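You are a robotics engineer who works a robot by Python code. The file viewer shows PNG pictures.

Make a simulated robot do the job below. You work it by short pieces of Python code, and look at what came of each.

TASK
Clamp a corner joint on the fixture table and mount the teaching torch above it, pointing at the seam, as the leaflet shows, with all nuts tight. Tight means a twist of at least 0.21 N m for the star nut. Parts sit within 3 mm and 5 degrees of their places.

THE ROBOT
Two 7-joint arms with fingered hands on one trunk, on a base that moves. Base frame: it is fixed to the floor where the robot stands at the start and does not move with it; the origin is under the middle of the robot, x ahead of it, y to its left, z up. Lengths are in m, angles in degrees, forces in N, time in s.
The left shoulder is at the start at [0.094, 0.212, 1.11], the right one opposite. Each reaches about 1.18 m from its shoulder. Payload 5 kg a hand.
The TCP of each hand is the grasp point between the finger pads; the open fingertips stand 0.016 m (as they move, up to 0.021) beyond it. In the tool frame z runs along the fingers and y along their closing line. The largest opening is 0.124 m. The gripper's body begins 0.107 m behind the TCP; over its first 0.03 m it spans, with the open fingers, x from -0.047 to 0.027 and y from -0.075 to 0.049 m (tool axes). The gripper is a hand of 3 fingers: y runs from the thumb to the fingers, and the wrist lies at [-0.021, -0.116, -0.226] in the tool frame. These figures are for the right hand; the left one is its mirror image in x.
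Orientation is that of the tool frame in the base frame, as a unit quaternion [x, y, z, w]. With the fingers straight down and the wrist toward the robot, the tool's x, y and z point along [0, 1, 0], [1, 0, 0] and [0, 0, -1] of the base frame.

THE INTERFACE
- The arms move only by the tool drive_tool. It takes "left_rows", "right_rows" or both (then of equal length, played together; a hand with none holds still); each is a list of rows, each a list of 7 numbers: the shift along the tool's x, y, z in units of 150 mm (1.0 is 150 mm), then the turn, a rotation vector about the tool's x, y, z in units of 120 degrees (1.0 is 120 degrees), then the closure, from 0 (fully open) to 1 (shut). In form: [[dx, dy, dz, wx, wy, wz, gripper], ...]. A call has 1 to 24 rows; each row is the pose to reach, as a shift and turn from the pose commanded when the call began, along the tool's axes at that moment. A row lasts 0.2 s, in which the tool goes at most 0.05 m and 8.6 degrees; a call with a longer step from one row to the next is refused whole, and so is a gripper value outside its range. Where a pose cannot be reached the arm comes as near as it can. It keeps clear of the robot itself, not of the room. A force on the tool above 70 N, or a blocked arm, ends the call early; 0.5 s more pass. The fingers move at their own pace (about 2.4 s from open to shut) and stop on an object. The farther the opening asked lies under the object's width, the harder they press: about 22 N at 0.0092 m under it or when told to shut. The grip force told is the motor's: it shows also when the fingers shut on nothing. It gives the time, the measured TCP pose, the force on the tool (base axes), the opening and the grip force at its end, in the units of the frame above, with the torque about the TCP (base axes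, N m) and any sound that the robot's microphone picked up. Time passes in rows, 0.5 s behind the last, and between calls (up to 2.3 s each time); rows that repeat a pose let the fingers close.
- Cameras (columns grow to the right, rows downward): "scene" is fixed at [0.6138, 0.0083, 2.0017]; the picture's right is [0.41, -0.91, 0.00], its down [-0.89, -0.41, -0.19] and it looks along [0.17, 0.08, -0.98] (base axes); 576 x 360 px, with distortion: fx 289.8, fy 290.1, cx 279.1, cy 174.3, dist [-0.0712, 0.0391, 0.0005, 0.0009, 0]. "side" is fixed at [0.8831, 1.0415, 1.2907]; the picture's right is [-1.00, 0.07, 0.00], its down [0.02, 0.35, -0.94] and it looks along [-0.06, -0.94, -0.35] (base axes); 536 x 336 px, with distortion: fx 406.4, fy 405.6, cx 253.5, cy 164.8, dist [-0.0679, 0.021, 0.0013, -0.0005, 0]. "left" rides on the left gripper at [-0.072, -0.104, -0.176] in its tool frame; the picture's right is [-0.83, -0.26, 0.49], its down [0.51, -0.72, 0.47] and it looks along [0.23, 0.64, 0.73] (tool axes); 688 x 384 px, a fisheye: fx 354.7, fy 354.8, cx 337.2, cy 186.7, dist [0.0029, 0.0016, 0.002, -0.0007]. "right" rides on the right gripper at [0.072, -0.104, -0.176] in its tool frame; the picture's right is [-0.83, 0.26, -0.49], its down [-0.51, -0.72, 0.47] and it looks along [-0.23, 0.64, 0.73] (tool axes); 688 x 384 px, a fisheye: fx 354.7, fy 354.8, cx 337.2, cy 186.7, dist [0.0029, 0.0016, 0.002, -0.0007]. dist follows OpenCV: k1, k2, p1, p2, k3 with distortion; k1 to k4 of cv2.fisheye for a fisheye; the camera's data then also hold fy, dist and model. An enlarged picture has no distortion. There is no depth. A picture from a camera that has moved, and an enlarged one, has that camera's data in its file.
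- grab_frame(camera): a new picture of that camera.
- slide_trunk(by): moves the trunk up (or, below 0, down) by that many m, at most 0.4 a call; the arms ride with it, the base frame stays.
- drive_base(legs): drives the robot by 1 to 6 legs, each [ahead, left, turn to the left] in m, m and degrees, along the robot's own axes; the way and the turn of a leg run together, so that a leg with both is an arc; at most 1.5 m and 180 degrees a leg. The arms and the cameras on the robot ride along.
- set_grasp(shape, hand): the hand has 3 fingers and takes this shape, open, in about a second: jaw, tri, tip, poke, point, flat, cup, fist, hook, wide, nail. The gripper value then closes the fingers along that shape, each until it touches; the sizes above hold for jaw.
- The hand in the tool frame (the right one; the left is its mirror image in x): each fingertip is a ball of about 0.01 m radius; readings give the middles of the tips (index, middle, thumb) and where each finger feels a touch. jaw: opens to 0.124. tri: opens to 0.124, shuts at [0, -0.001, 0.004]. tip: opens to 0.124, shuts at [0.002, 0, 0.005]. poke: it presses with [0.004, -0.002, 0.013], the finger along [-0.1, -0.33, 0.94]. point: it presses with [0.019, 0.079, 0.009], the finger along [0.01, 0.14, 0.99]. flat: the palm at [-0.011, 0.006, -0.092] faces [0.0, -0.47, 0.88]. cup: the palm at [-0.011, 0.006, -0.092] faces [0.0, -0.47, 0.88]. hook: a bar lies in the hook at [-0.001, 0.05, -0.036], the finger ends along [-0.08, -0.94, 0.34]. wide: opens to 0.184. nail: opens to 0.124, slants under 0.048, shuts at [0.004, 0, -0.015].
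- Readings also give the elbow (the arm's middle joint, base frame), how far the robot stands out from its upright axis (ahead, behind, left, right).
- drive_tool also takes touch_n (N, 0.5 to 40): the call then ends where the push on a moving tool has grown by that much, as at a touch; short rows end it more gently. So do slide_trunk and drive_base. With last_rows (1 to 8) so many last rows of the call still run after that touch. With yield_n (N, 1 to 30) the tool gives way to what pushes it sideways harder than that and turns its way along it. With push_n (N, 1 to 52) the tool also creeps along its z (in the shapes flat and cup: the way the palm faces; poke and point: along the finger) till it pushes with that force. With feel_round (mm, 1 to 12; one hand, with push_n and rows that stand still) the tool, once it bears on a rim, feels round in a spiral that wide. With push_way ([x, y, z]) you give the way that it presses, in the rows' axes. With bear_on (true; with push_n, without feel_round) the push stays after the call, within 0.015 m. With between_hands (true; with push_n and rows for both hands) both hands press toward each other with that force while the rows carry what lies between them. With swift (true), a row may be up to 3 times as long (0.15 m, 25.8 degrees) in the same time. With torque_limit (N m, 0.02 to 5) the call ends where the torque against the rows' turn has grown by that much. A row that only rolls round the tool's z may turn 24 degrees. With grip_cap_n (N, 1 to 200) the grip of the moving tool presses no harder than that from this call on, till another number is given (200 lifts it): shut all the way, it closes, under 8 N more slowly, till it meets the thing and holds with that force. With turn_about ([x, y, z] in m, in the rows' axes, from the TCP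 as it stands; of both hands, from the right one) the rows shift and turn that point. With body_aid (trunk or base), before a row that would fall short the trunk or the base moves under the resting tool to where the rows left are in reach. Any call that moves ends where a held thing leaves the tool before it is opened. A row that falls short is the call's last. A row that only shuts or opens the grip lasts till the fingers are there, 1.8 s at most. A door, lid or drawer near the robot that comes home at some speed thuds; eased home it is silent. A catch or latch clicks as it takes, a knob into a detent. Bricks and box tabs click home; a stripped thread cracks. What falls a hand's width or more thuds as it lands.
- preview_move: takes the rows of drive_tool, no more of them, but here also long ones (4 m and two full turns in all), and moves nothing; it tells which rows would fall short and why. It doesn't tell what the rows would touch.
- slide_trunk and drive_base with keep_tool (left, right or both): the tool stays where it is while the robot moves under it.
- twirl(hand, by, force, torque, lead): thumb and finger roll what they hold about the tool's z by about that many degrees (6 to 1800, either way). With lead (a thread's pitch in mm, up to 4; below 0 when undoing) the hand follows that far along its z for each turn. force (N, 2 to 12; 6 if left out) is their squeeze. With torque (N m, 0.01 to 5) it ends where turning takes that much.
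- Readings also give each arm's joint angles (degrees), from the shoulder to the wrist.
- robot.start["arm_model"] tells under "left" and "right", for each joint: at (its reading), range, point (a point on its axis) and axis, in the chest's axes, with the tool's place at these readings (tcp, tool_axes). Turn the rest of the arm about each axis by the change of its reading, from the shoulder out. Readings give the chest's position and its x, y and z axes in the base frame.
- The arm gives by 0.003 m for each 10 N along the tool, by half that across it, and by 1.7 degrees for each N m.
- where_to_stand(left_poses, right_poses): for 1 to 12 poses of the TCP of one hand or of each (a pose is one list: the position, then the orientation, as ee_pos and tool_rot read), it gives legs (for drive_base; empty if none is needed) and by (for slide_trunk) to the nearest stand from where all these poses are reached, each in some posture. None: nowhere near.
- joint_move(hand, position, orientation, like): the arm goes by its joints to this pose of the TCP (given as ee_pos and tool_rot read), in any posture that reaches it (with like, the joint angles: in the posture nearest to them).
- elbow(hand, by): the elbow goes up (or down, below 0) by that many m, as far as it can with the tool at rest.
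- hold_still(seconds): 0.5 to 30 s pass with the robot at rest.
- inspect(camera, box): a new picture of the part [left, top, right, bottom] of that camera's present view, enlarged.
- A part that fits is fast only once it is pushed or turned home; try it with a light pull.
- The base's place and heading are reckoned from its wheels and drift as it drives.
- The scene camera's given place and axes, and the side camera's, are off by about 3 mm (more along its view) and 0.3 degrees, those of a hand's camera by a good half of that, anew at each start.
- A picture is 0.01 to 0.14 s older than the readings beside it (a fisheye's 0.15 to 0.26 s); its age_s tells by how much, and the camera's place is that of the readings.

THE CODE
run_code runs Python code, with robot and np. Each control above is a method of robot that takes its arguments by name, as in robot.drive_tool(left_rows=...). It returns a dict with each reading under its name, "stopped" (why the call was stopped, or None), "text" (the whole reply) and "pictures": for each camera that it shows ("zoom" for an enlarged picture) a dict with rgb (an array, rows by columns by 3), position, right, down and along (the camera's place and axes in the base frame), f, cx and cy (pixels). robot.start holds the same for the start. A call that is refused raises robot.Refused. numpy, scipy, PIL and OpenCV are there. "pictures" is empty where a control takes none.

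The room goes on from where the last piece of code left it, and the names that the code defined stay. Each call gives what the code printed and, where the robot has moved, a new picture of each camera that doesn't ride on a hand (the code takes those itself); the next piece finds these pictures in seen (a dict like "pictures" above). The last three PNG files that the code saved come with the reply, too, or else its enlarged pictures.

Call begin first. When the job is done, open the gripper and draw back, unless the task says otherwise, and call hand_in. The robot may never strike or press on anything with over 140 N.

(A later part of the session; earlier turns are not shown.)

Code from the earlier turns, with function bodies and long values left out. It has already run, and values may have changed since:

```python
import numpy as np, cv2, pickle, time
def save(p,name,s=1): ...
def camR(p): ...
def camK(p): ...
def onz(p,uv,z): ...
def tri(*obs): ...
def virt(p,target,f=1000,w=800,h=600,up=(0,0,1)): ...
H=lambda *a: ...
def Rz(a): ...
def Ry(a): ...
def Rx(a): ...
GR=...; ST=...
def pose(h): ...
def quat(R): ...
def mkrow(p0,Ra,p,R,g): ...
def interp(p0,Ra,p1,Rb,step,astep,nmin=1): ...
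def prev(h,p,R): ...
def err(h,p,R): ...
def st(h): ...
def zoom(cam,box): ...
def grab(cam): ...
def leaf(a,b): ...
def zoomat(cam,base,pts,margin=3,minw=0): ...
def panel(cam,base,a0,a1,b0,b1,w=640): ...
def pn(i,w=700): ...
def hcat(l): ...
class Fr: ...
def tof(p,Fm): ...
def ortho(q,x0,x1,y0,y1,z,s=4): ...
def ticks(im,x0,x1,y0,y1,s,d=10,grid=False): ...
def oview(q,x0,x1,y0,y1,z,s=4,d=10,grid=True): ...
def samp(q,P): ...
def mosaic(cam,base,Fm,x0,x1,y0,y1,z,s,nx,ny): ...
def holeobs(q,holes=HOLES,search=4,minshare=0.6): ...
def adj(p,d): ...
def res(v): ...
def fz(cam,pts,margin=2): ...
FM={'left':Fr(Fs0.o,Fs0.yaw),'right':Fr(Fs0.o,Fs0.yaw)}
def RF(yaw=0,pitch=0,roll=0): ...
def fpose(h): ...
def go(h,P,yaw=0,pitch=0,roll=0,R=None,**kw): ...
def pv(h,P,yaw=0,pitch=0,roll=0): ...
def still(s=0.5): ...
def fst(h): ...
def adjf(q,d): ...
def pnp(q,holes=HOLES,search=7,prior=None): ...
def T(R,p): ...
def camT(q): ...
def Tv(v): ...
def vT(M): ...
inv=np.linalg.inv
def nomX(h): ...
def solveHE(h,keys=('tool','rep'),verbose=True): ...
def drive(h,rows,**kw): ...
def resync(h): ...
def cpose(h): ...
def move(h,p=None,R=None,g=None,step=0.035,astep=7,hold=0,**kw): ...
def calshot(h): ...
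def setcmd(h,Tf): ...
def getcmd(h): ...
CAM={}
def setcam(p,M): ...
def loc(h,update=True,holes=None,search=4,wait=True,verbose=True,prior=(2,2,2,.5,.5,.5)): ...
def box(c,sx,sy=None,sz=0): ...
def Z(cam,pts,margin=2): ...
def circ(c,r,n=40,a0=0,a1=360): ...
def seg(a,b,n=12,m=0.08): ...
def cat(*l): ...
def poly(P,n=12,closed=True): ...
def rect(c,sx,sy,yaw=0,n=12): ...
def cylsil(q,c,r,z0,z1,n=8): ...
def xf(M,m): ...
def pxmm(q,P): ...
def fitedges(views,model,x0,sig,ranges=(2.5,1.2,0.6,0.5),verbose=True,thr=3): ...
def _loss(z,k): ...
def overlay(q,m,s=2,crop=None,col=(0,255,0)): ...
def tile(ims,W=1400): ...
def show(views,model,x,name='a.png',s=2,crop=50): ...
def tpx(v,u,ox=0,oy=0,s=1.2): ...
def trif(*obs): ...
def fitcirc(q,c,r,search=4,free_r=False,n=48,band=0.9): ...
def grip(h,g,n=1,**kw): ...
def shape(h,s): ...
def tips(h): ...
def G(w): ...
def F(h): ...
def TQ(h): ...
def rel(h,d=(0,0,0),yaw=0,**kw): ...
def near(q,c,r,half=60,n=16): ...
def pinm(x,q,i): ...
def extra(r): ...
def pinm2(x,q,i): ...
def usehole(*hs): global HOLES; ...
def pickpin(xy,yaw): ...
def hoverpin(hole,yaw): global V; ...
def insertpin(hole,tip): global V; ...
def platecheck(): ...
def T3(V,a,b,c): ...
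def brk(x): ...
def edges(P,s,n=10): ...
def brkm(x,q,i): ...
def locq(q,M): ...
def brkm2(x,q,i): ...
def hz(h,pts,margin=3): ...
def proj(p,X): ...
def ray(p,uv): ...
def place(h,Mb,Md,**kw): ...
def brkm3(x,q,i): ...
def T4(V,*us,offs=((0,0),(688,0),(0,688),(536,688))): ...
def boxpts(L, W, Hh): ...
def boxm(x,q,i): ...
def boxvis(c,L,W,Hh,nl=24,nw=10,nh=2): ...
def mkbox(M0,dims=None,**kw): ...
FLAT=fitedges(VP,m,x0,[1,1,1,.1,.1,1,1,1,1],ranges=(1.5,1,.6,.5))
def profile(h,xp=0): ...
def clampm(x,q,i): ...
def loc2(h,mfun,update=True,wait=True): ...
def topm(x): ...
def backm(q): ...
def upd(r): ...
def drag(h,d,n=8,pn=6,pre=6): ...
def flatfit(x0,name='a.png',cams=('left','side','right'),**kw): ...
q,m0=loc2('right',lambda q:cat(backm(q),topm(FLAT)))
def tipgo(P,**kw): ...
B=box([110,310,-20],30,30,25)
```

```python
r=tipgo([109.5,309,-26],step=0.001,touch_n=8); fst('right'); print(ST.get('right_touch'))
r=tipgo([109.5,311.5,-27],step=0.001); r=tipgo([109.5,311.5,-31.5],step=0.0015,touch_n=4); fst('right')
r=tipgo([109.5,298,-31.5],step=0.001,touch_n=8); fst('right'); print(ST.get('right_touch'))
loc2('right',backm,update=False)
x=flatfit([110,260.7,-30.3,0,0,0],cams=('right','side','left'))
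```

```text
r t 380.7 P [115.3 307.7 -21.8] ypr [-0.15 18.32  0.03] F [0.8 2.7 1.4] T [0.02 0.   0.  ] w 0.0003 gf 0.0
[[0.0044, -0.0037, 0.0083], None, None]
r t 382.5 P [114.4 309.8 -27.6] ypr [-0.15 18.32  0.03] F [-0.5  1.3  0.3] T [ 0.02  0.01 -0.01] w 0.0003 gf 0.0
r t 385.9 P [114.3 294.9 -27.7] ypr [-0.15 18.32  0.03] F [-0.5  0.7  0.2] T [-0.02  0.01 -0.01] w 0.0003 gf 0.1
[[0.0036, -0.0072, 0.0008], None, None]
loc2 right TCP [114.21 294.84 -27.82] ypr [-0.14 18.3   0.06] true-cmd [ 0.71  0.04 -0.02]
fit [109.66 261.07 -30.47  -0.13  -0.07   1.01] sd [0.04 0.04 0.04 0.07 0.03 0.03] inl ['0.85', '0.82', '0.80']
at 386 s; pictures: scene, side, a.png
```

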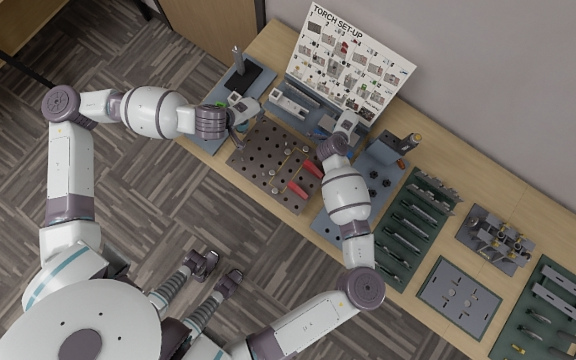

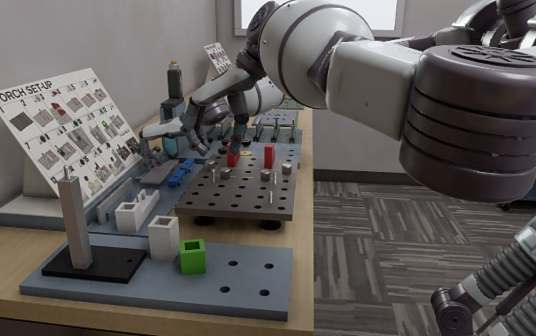

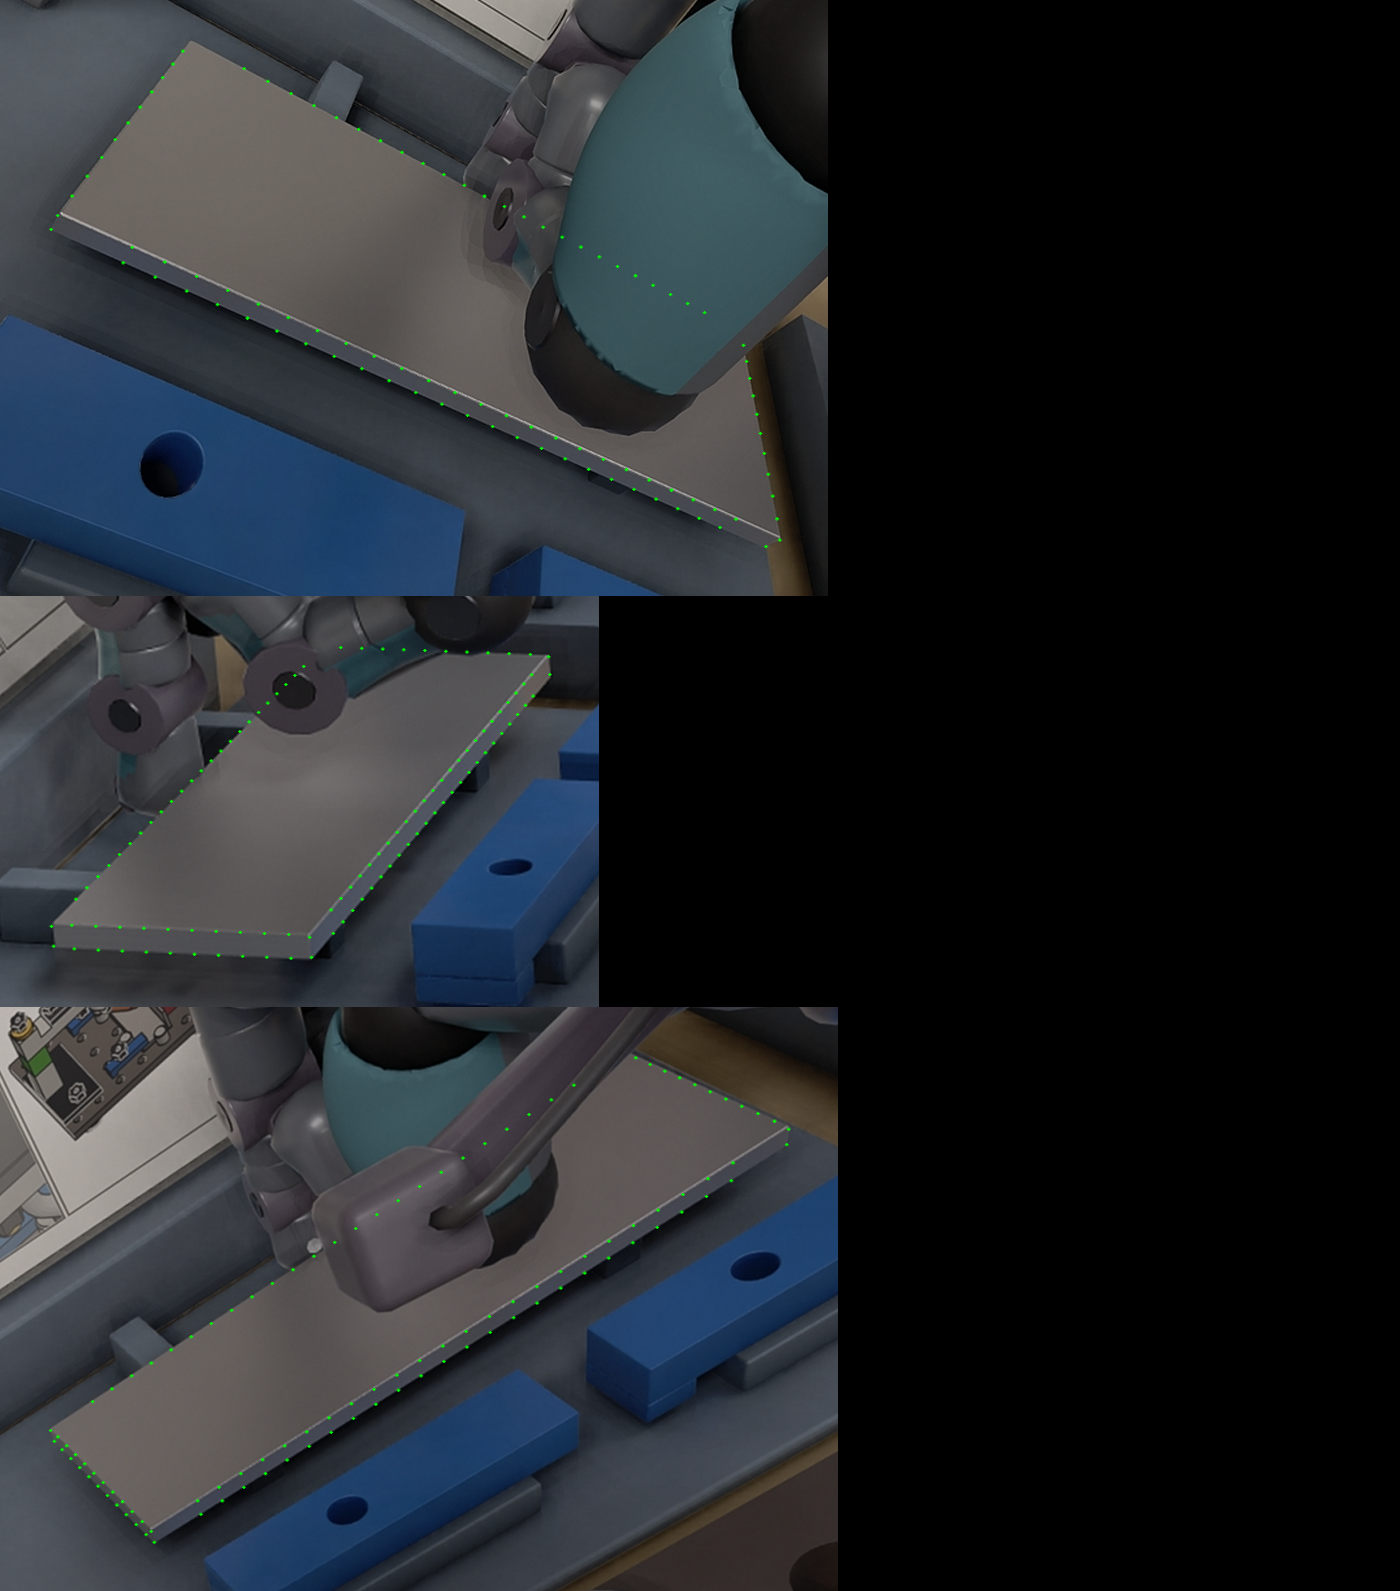

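```python
r=tipgo([112,295,-31.5],step=0.001,touch_n=8)
tipgo([112,298,-31],step=0.002); tipgo([112,298,0],step=0.008); tipgo([9,257,0],step=0.02); loc2('right',backm)
r=tipgo([9,257,-32],step=0.003,touch_n=3); fst('right')
if not r['stopped']:
    r=tipgo([23.5,257,-32],step=0.001,touch_n=8); fst('right'); print(ST.get('right_touch'))
    tipgo([20,257,-31],step=0.002); tipgo([20,257,10],step=0.01)
go('right',[120,230,70],0); loc2('right',backm)
x=flatfit([119.5,258.2,-30.3,0,0,0.5],cams=('right','side','left'))
```

```text
loc2 right TCP [ 12.88 253.64   3.48] ypr [-0.3  17.91  0.1 ] true-cmd [-0.12 -0.17 -0.21]
r t 394.7 P [ 14.3 255.1 -29.2] ypr [ 0.43 18.69 -0.52] F [ 0.6 -0.6  0.7] T [ 0.02 -0.01 -0.02] w 0.0003 gf 0.1
r t 398.3 P [ 27.8 254.5 -27.9] ypr [ 0.42 18.6  -0.44] F [-1.7 -0.  -0.2] T [-0.02  0.03  0.03] w 0.0003 gf 0.1
[[-0.0037, -0.0005, 0.0039], None, None]
loc2 right TCP [120.15 229.79  70.88] ypr [ 0.46  0.02 -0.12] true-cmd [ 0.15 -0.21  0.88]
fit [118.85 257.3  -30.51  -0.22  -0.14  -0.66] sd [0.03 0.03 0.04 0.07 0.02 0.03] inl ['0.75', '0.94', '0.67']
at 403 s; pictures: scene, side, a.png
```

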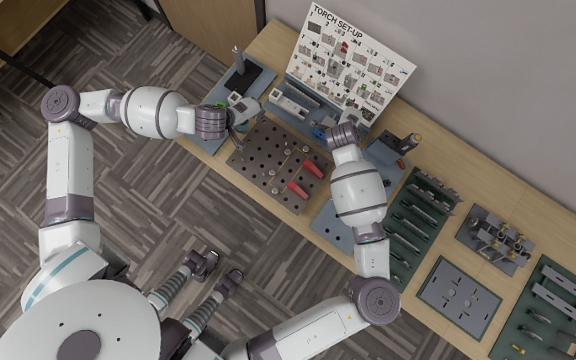

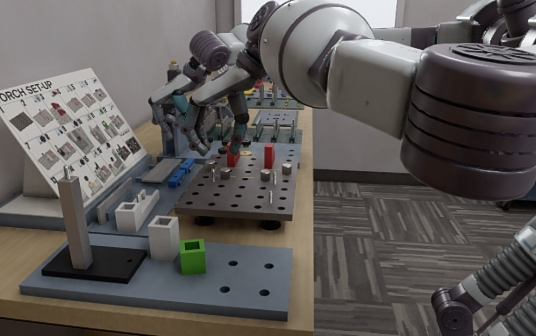

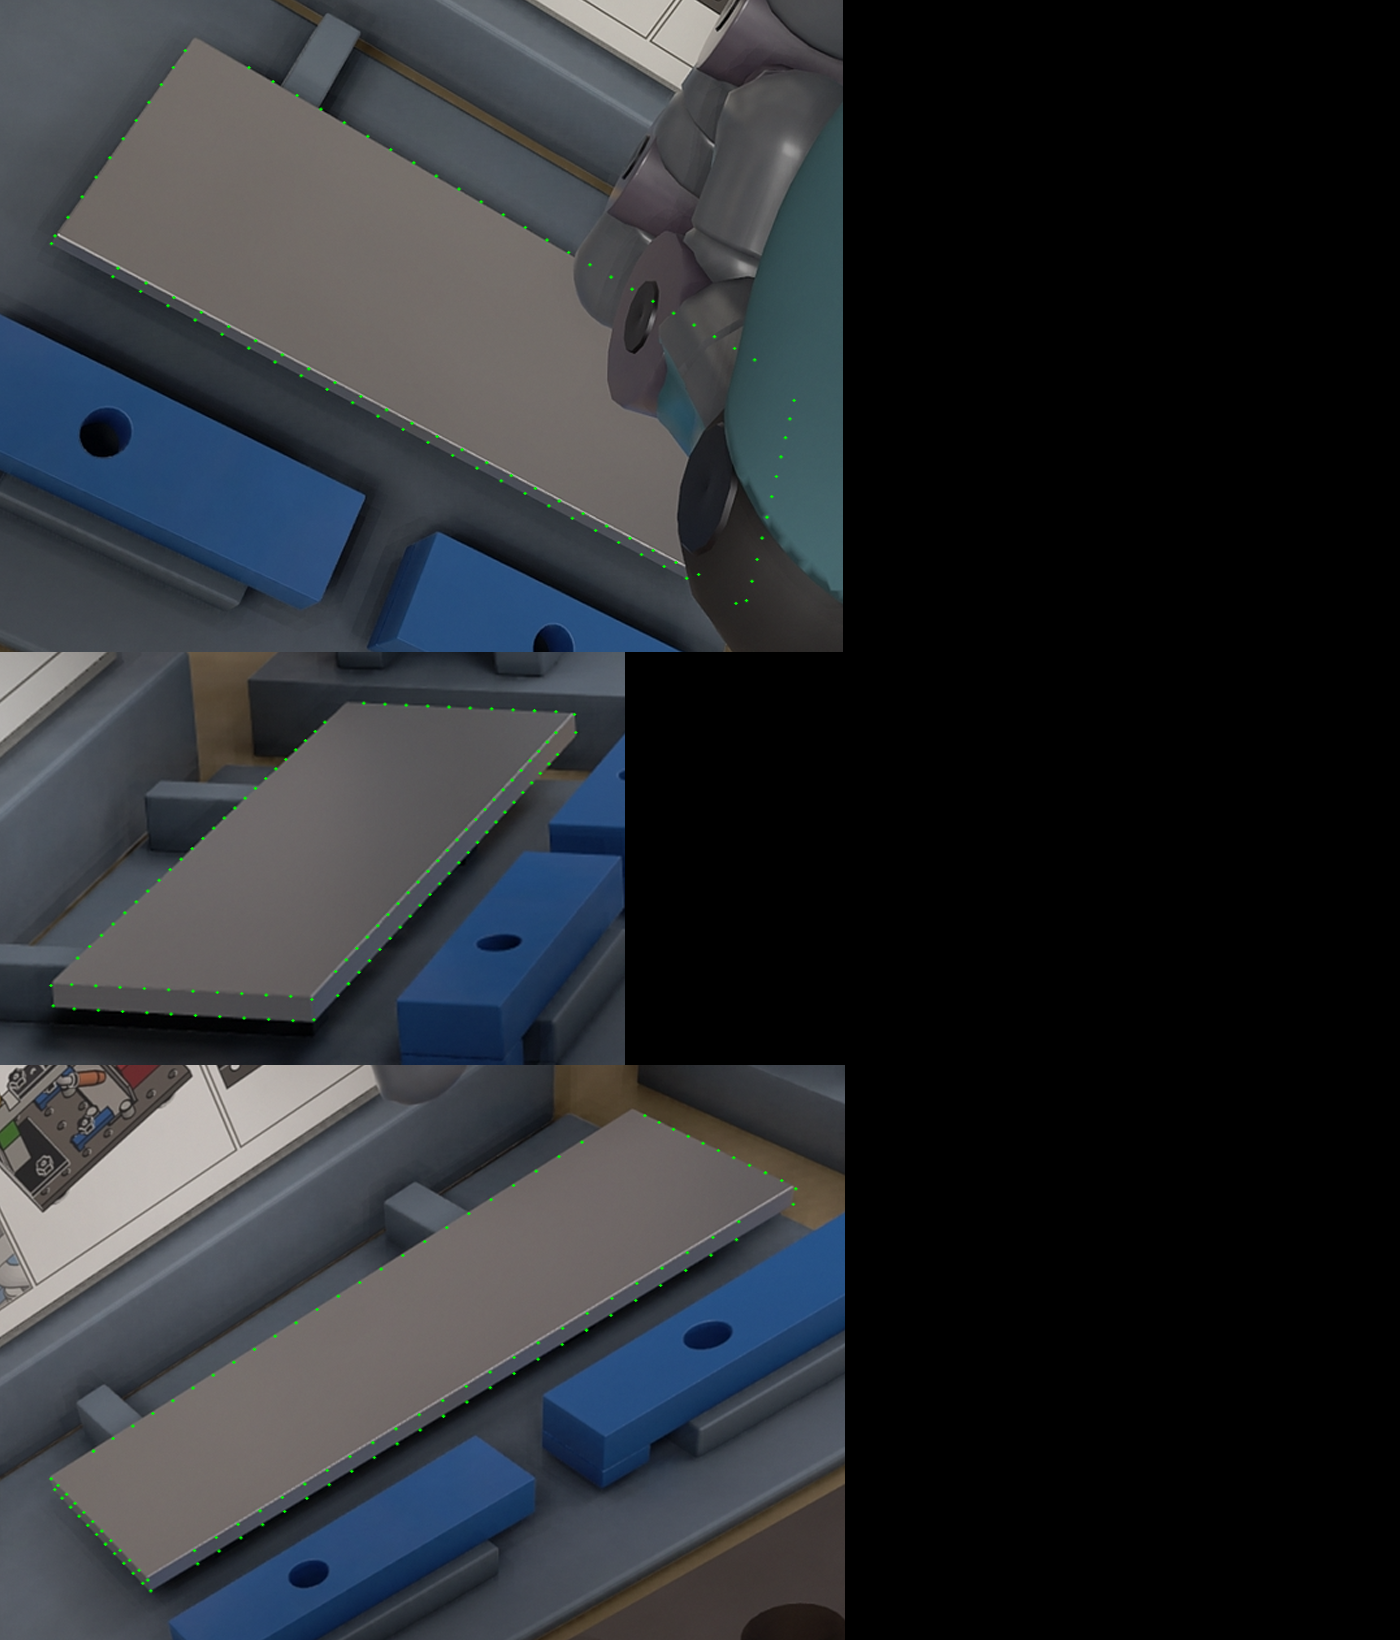

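```python
FLAT2=np.r_[x,173.8,56,5.4]
shape('right','tri'); grip('right',G(60)); still(); print(tips('right'))
go('right',[120.5,257.6,5],-0.6,step=0.02); q,m0=loc2('right',lambda q:cat(backm(q),topm(FLAT2)))
go('right',[120.5,257.6,-10],-0.6,step=0.005)
r=go('right',[120.5,257.6,-28.2],-0.6,step=0.0015,touch_n=2.5); still(); fst('right'); print(ST.get('right_touch'),tips('right'))
loc2('right',lambda q:cat(backm(q),topm(FLAT2)),update=False)
B=box([120,262,-25],30,62,20); save(tile([overlay(Z(c,B),None,1.2) for c in('side','left','right')]),'a.png')
```

```text
[[11.7, 40.0, 5.2], [-12.7, 39.3, 5.4], [-0.1, -39.9, 4.4]]
loc2 right TCP [120.9  258.41   4.75] ypr [-0.53  0.37  0.05] true-cmd [ 0.4   0.81 -0.25]
r t 412.5 P [120.7 258.  -27.6] ypr [-1.05 -0.04 -0.41] F [0.7 0.5 0.4] T [-0.02 -0.01  0.04] w 0.0598 gf 0.1
[None, None, [0.0085, -0.0477, 0.0003]] [[11.7, 40.0, 5.2], [-12.7, 39.3, 5.4], [-0.3, -41.1, 3.7]]
loc2 right TCP [120.26 257.67 -28.18] ypr [-1.06 -0.25 -0.32] true-cmd [-0.24  0.07  0.02]
at 413 s; pictures: scene, side
```

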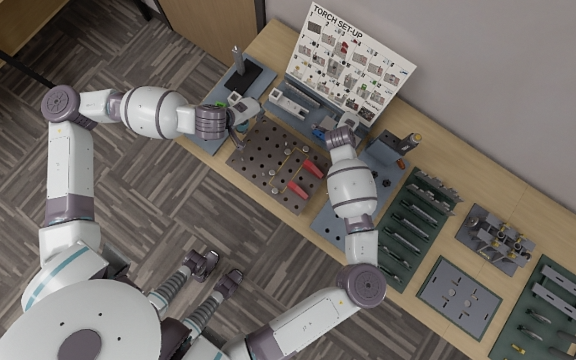

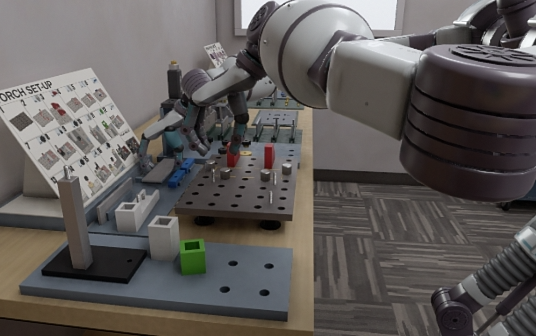

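```python
grip('right',1,4,grip_cap_n=18); still(); fst('right'); print(ST.get('right_touch'),tips('right'))
loc2('right',backm,update=False); Tg=CAM['right'][2].copy()
x=flatfit(list(FLAT2[:6]),'g.png',cams=('right','side','left'),sig=[2,2,1,2,2,2],ranges=(2,1.5,1,.6,.5))
```

```text
r t 415.0 P [120.8 258.  -28. ] ypr [-1.05 -0.04 -0.41] F [ 1.   0.6 -0.1] T [-0.03 -0.02  0.03] w 0.0509 gf 17.8
[[0.012, 0.0281, 0.0047], [-0.0126, 0.0282, 0.0041], [0.0005, -0.0279, 0.003]] [[11.8, 34.5, 4.4], [-12.1, 35.5, 3.9], [0.4, -36.0, 2.5]]
loc2 right TCP [121.4  258.08 -29.77] ypr [-0.96  0.05  0.04] true-cmd [ 0.9   0.48 -1.57]
fit [118.91 257.29 -30.37  -0.41  -0.22  -0.72] sd [0.05 0.05 0.06 0.07 0.03 0.04] inl ['0.48', '0.70', '0.69']
at 416 s; pictures: scene, side, g.png
```

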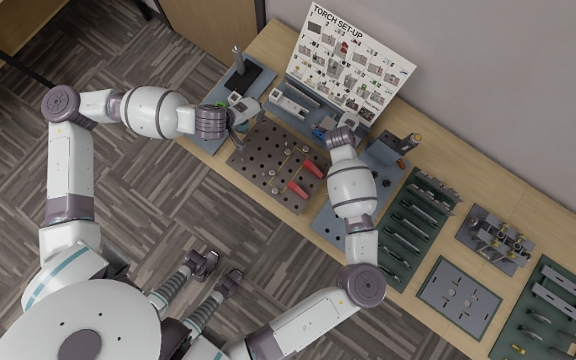

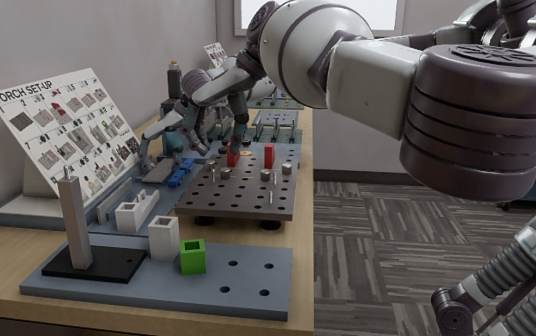

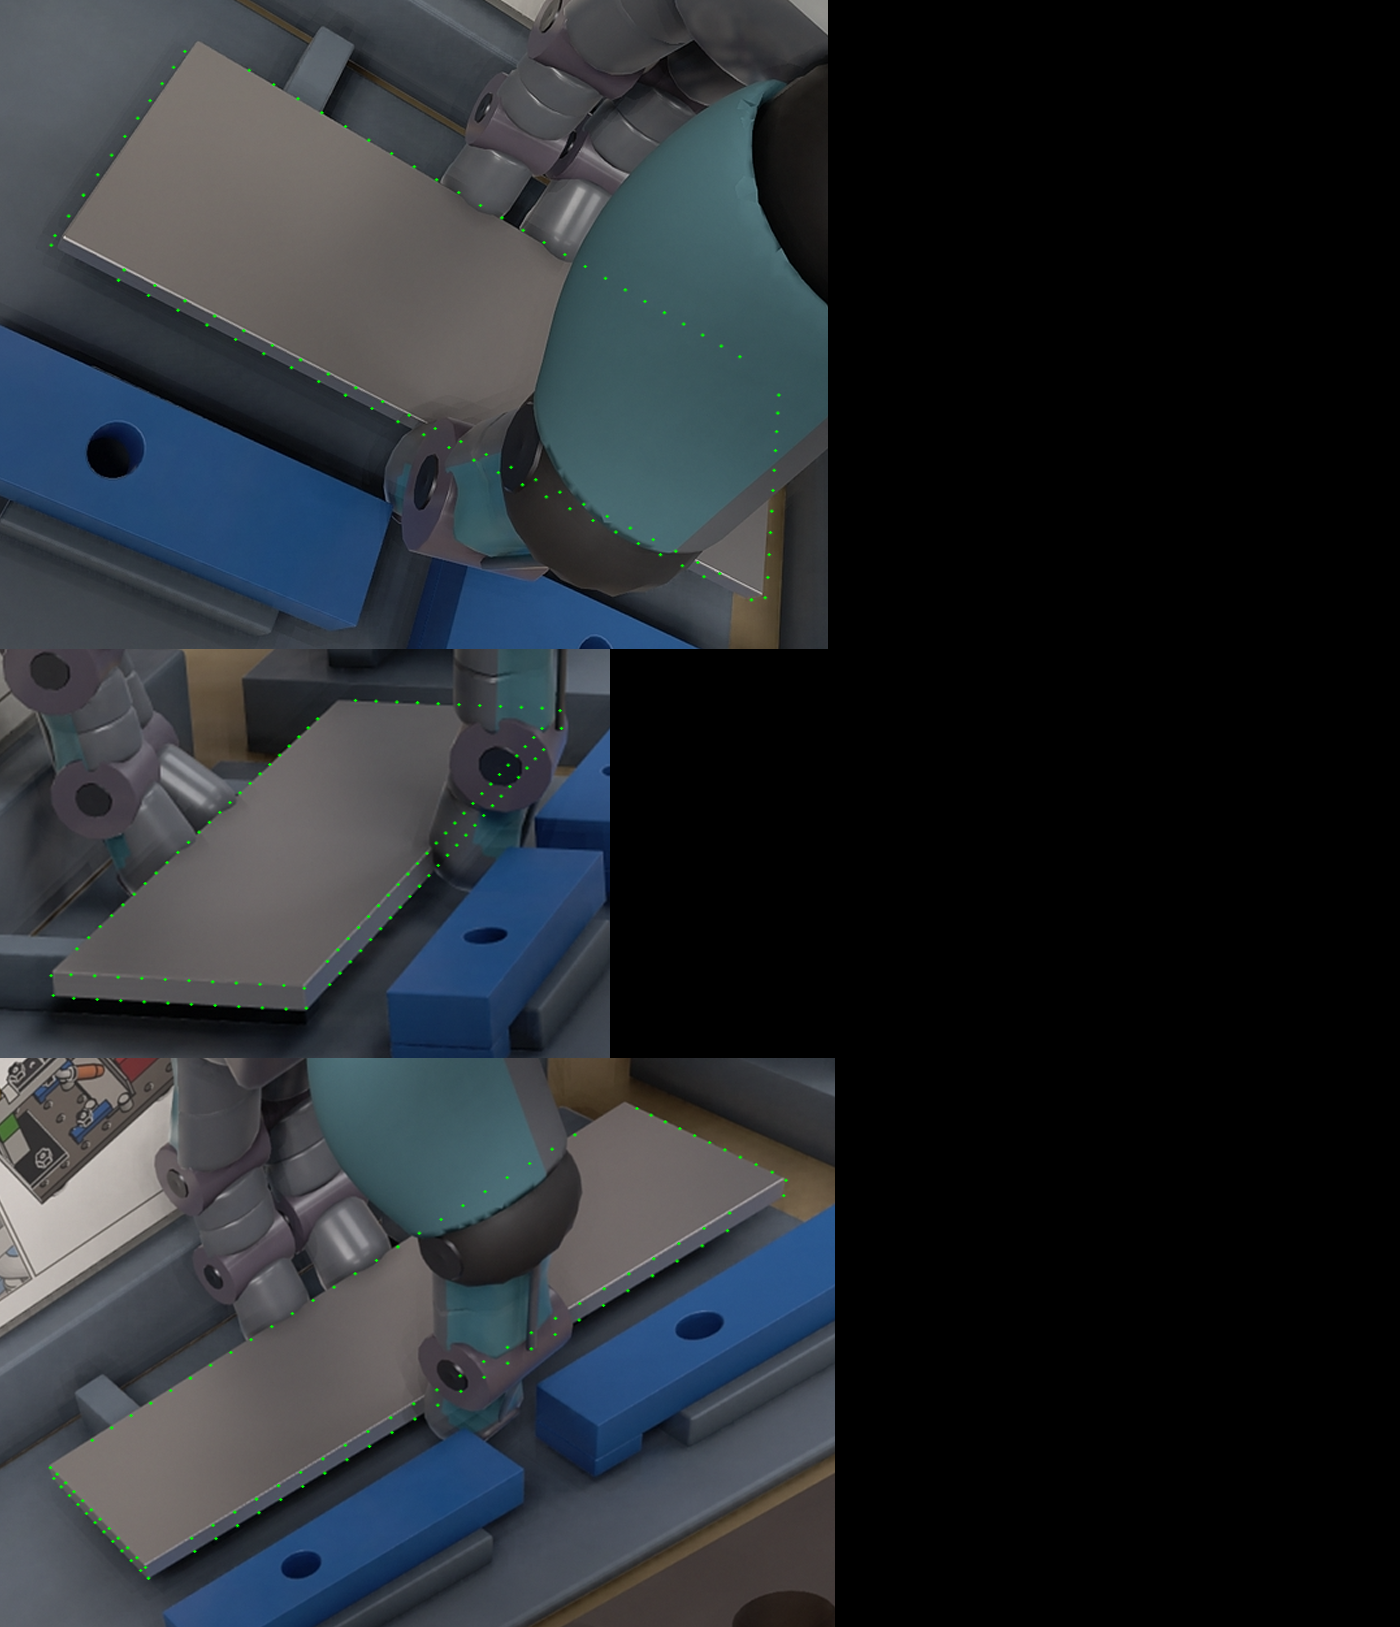

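```python
go('left',[-200,-50,130],-15)
Mh=inv(getcmd('right'))@Tv(x[:6])
rel('right',[0,0,10],step=0.002); still(); fst('right'); print(ST.get('right_touch'))
rel('right',[0,-10,60],step=0.008); go('right',[115,150,115],0,step=0.012); go('right',[100,40,115],45,step=0.012,astep=4); go('right',[42,0,110],90,step=0.012,astep=4)
loc('right'); loc('left'); fst('right'); print(ST.get('right_touch'),ST['right_joint angles'])
x=flatfit(list(vT(CAM['right'][2]@Mh)),'a.png',cams=('right','side','left'),sig=[2,2,2,3,3,2],ranges=(5,3,2,1.5,1,.6,.5))
```

```text
r t 418.8 P [121.7 258.  -18.1] ypr [-0.96  0.12 -0.39] F [-0.2  0.8 -4.2] T [-0.01 -0.05 -0.01] w 0.0506 gf 17.5
[[0.0124, 0.0272, 0.0047], [-0.0122, 0.0269, 0.0045], [0.0003, -0.0295, 0.0028]]
loc right holes 11 0.11 TCP [ 40.37  -0.05 110.03] ypr [89.61  0.    0.28] true-cmd [-1.63 -0.05  0.03]
loc left holes 23 0.08 TCP [-200.43  -49.55  128.68] ypr [-14.96  -0.06  -0.03] true-cmd [-0.43  0.45 -1.32]
r t 430.8 P [ 40.8   0.8 110.5] ypr [89.58 -0.02  0.23] F [-0.2  0.1 -4.8] T [ 0.03 -0.03 -0.02] w 0.0487 gf 17.7
[[0.012, 0.0268, 0.005], [-0.0127, 0.028, 0.0044], [-0.0001, -0.0285, 0.0038]] [111.2, 42.4, -79.2, 100.6, 106.8, -66.0, -35.4]
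fit [ 40.8   -1.33 106.77  -0.1   -0.44  90.43] sd [0.03 0.03 0.04 0.07 0.06 0.04] inl ['0.60', '0.44', '0.62']
at 431 s; pictures: scene, side, a.png
```

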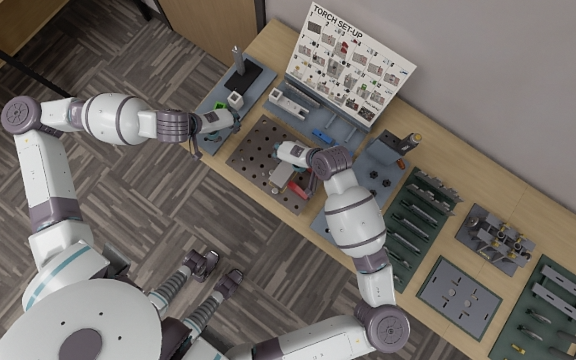

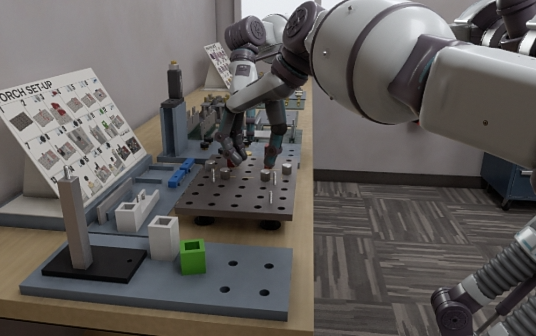

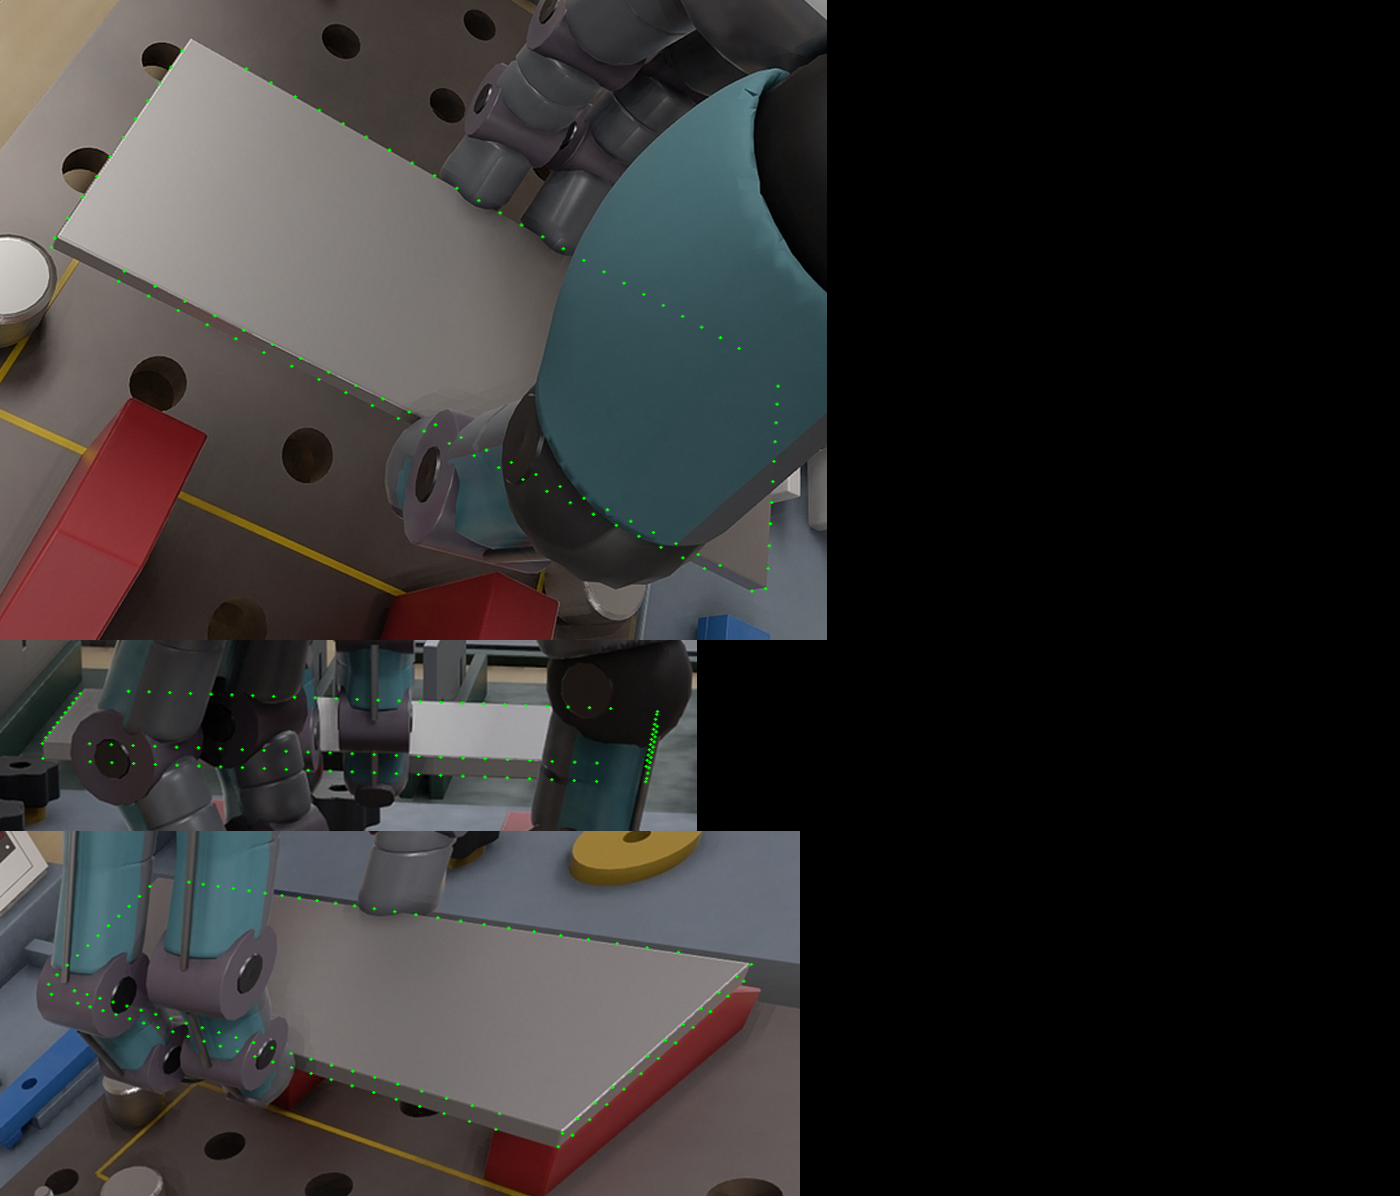

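```python
Mb=Tv(x[:6]); Mh=inv(CAM['right'][2])@Mb
go('left',[-170,-40,185],-15); loc('left')
place('right',Mb,Tv([42.5,0,80,0,0,90]),step=0.008); loc('right'); Mb=CAM['right'][2]@Mh; print(vT(Mb))
place('right',Mb,Tv([42.5,0,34,0,0,90]),step=0.005,touch_n=4); loc('right'); fst('right'); Mb=CAM['right'][2]@Mh; print(vT(Mb))
x=flatfit(list(vT(Mb)),'a.png',cams=('right','side','left'),sig=[2,2,2,3,3,2],ranges=(2,1.5,1,.6,.5))
```

```text
loc left holes 22 0.08 TCP [-170.47  -39.3   186.66] ypr [-14.94  -0.07   0.04] true-cmd [-0.47  0.7   1.66]
loc right holes 14 0.09 TCP [42.9   1.6  82.72] ypr [89.1  -0.05  0.1 ] true-cmd [ 0.8   0.31 -0.54]
[43.3171  0.3331 79.4516 -0.0067 -0.6217 89.9145]
loc right holes 11 0.08 TCP [41.36  0.67 37.53] ypr [89.13  0.33  0.53] true-cmd [-0.74 -0.62  0.27]
r t 436.9 P [41.6  0.5 36.6] ypr [89.23  0.31  0.38] F [ 0.   0.3 -4.3] T [ 0.03 -0.04  0.05] w 0.0478 gf 18.2
[41.7582 -0.6184 34.2724 -0.0366  0.0197 89.9476]
fit [41.66 -1.11 33.9   0.61 -0.95 89.61] sd [0.04 0.03 0.03 0.07 0.06 0.04] inl ['0.51', '0.78', '0.62']
at 437 s; pictures: scene, side, a.png
```

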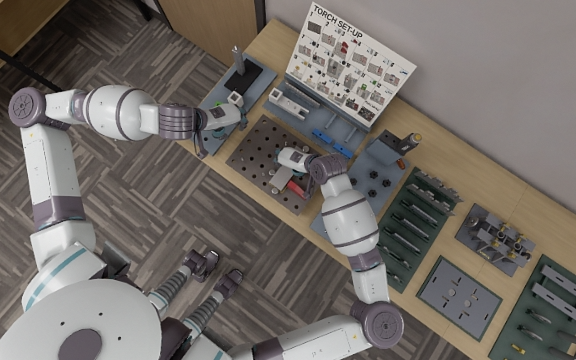

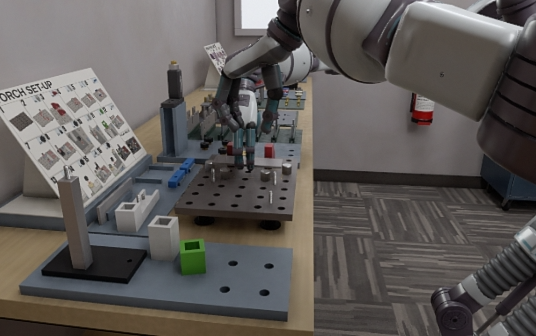

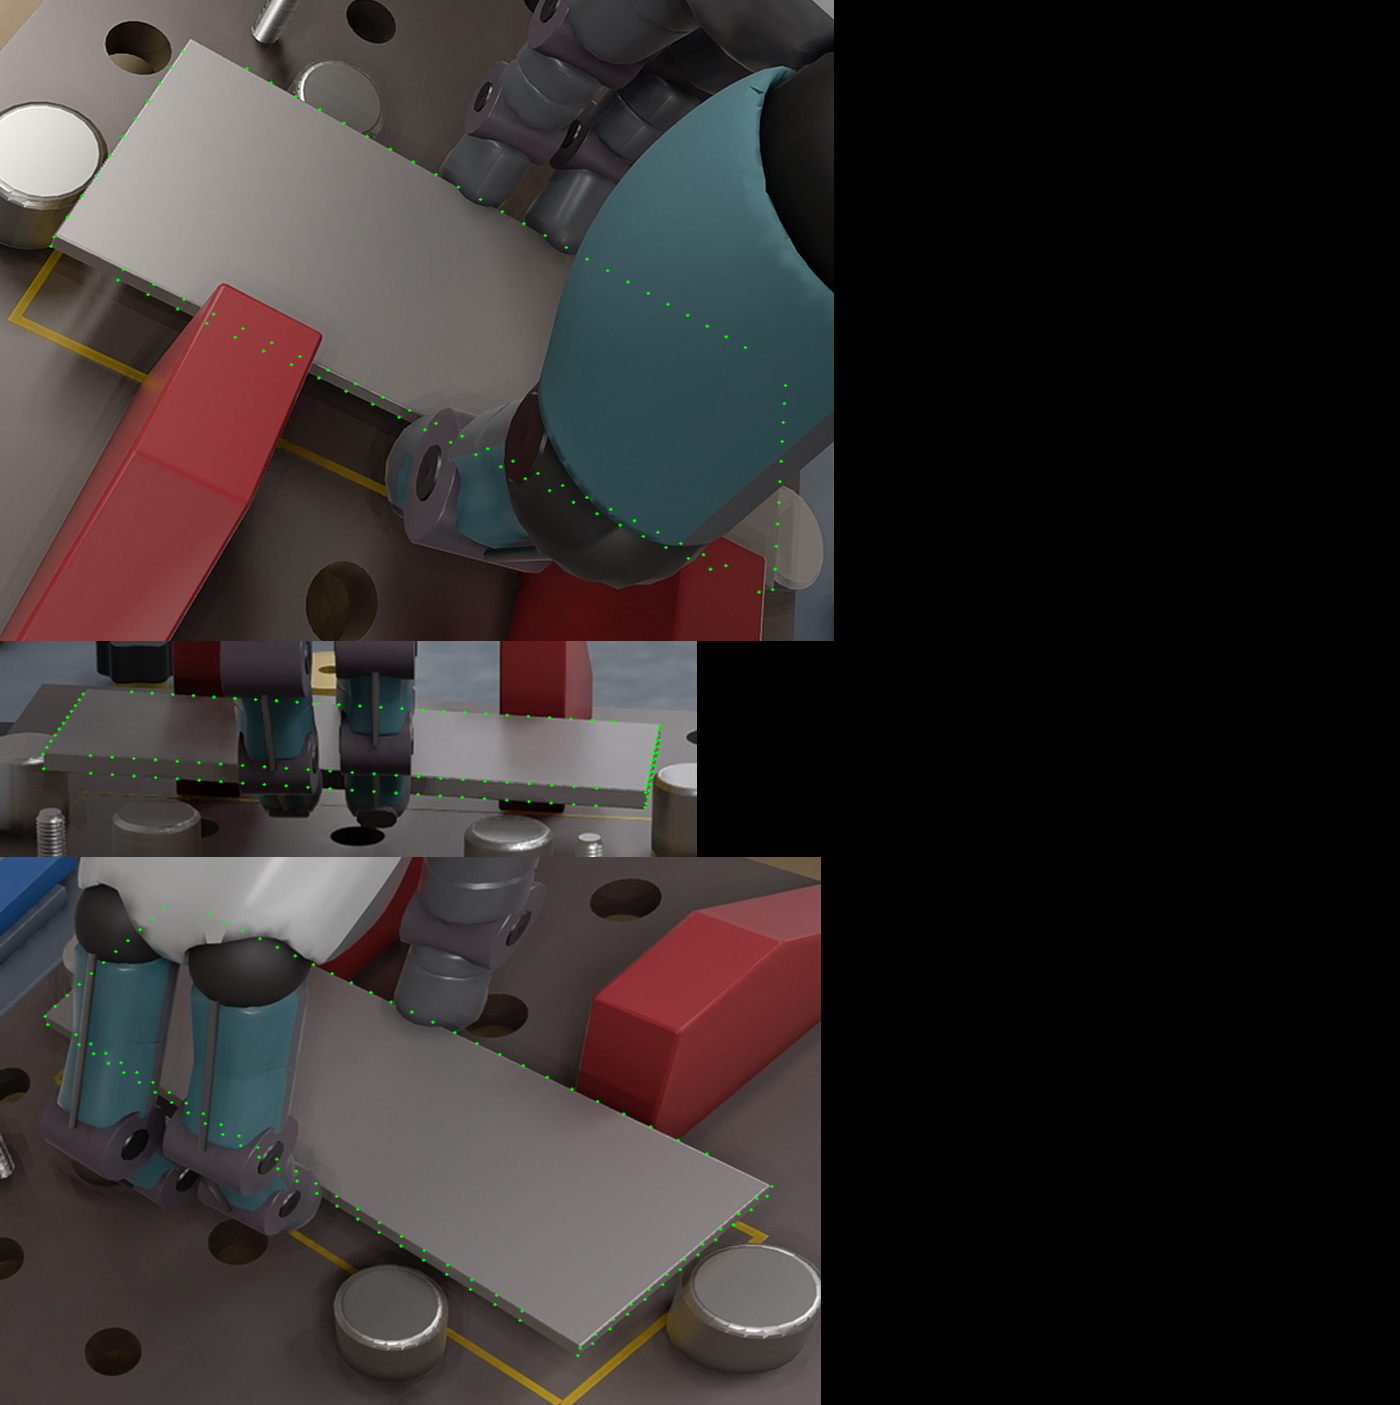

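```python
x[1]+=0.2
Mb=Tv(x[:6]); Mh=inv(CAM['right'][2])@Mb
place('right',Mb,Tv([42.3,0,33,0,0,90]),step=0.001,astep=0.3); loc('right'); Mb=CAM['right'][2]@Mh; print(vT(Mb))
r=place('right',Mb,Tv([42.3,0,31,0,0,90]),step=0.001,astep=0.3)
r=rel('right',[0,0,-13],step=0.0012,touch_n=2.5); still(); fst('right'); print(ST.get('right_touch'))
loc('right',update=False); Mb=CAM['right'][2]@Mh; print(vT(Mb))
x=flatfit(list(vT(Mb)),'a.png',cams=('right','side','left'),sig=[2,2,2,3,3,2],ranges=(2,1.5,1,.6,.5))
```

```text
loc right holes 11 0.08 TCP [42.51  2.28 36.66] ypr [89.37  0.65  1.2 ] true-cmd [0.5  0.64 0.06]
[42.791   0.6628 33.0484  0.3447 -0.1698 89.8604]
r t 442.2 P [41.8  0.6 23.3] ypr [90.03  0.73  1.91] F [ 0.2 -0.2 -3.3] T [-0.   -0.03  0.  ] w 0.0484 gf 18.4
[[0.0119, 0.0269, 0.0051], [-0.0126, 0.0271, 0.0056], [0.0014, -0.0292, 0.004]]
loc right holes 11 0.12 TCP [41.48  1.49 21.7 ] ypr [89.88  0.72  2.14] true-cmd [-0.52 -0.15  0.1 ]
[41.7763 -0.1863 18.1148 -0.3325  0.6246 90.3825]
fit [41.84 -0.27 18.22 -0.35  0.61 89.93] sd [0.04 0.03 0.04 0.08 0.08 0.04] inl ['0.46', '0.64', '0.56']
at 443 s; pictures: scene, side, a.png
```

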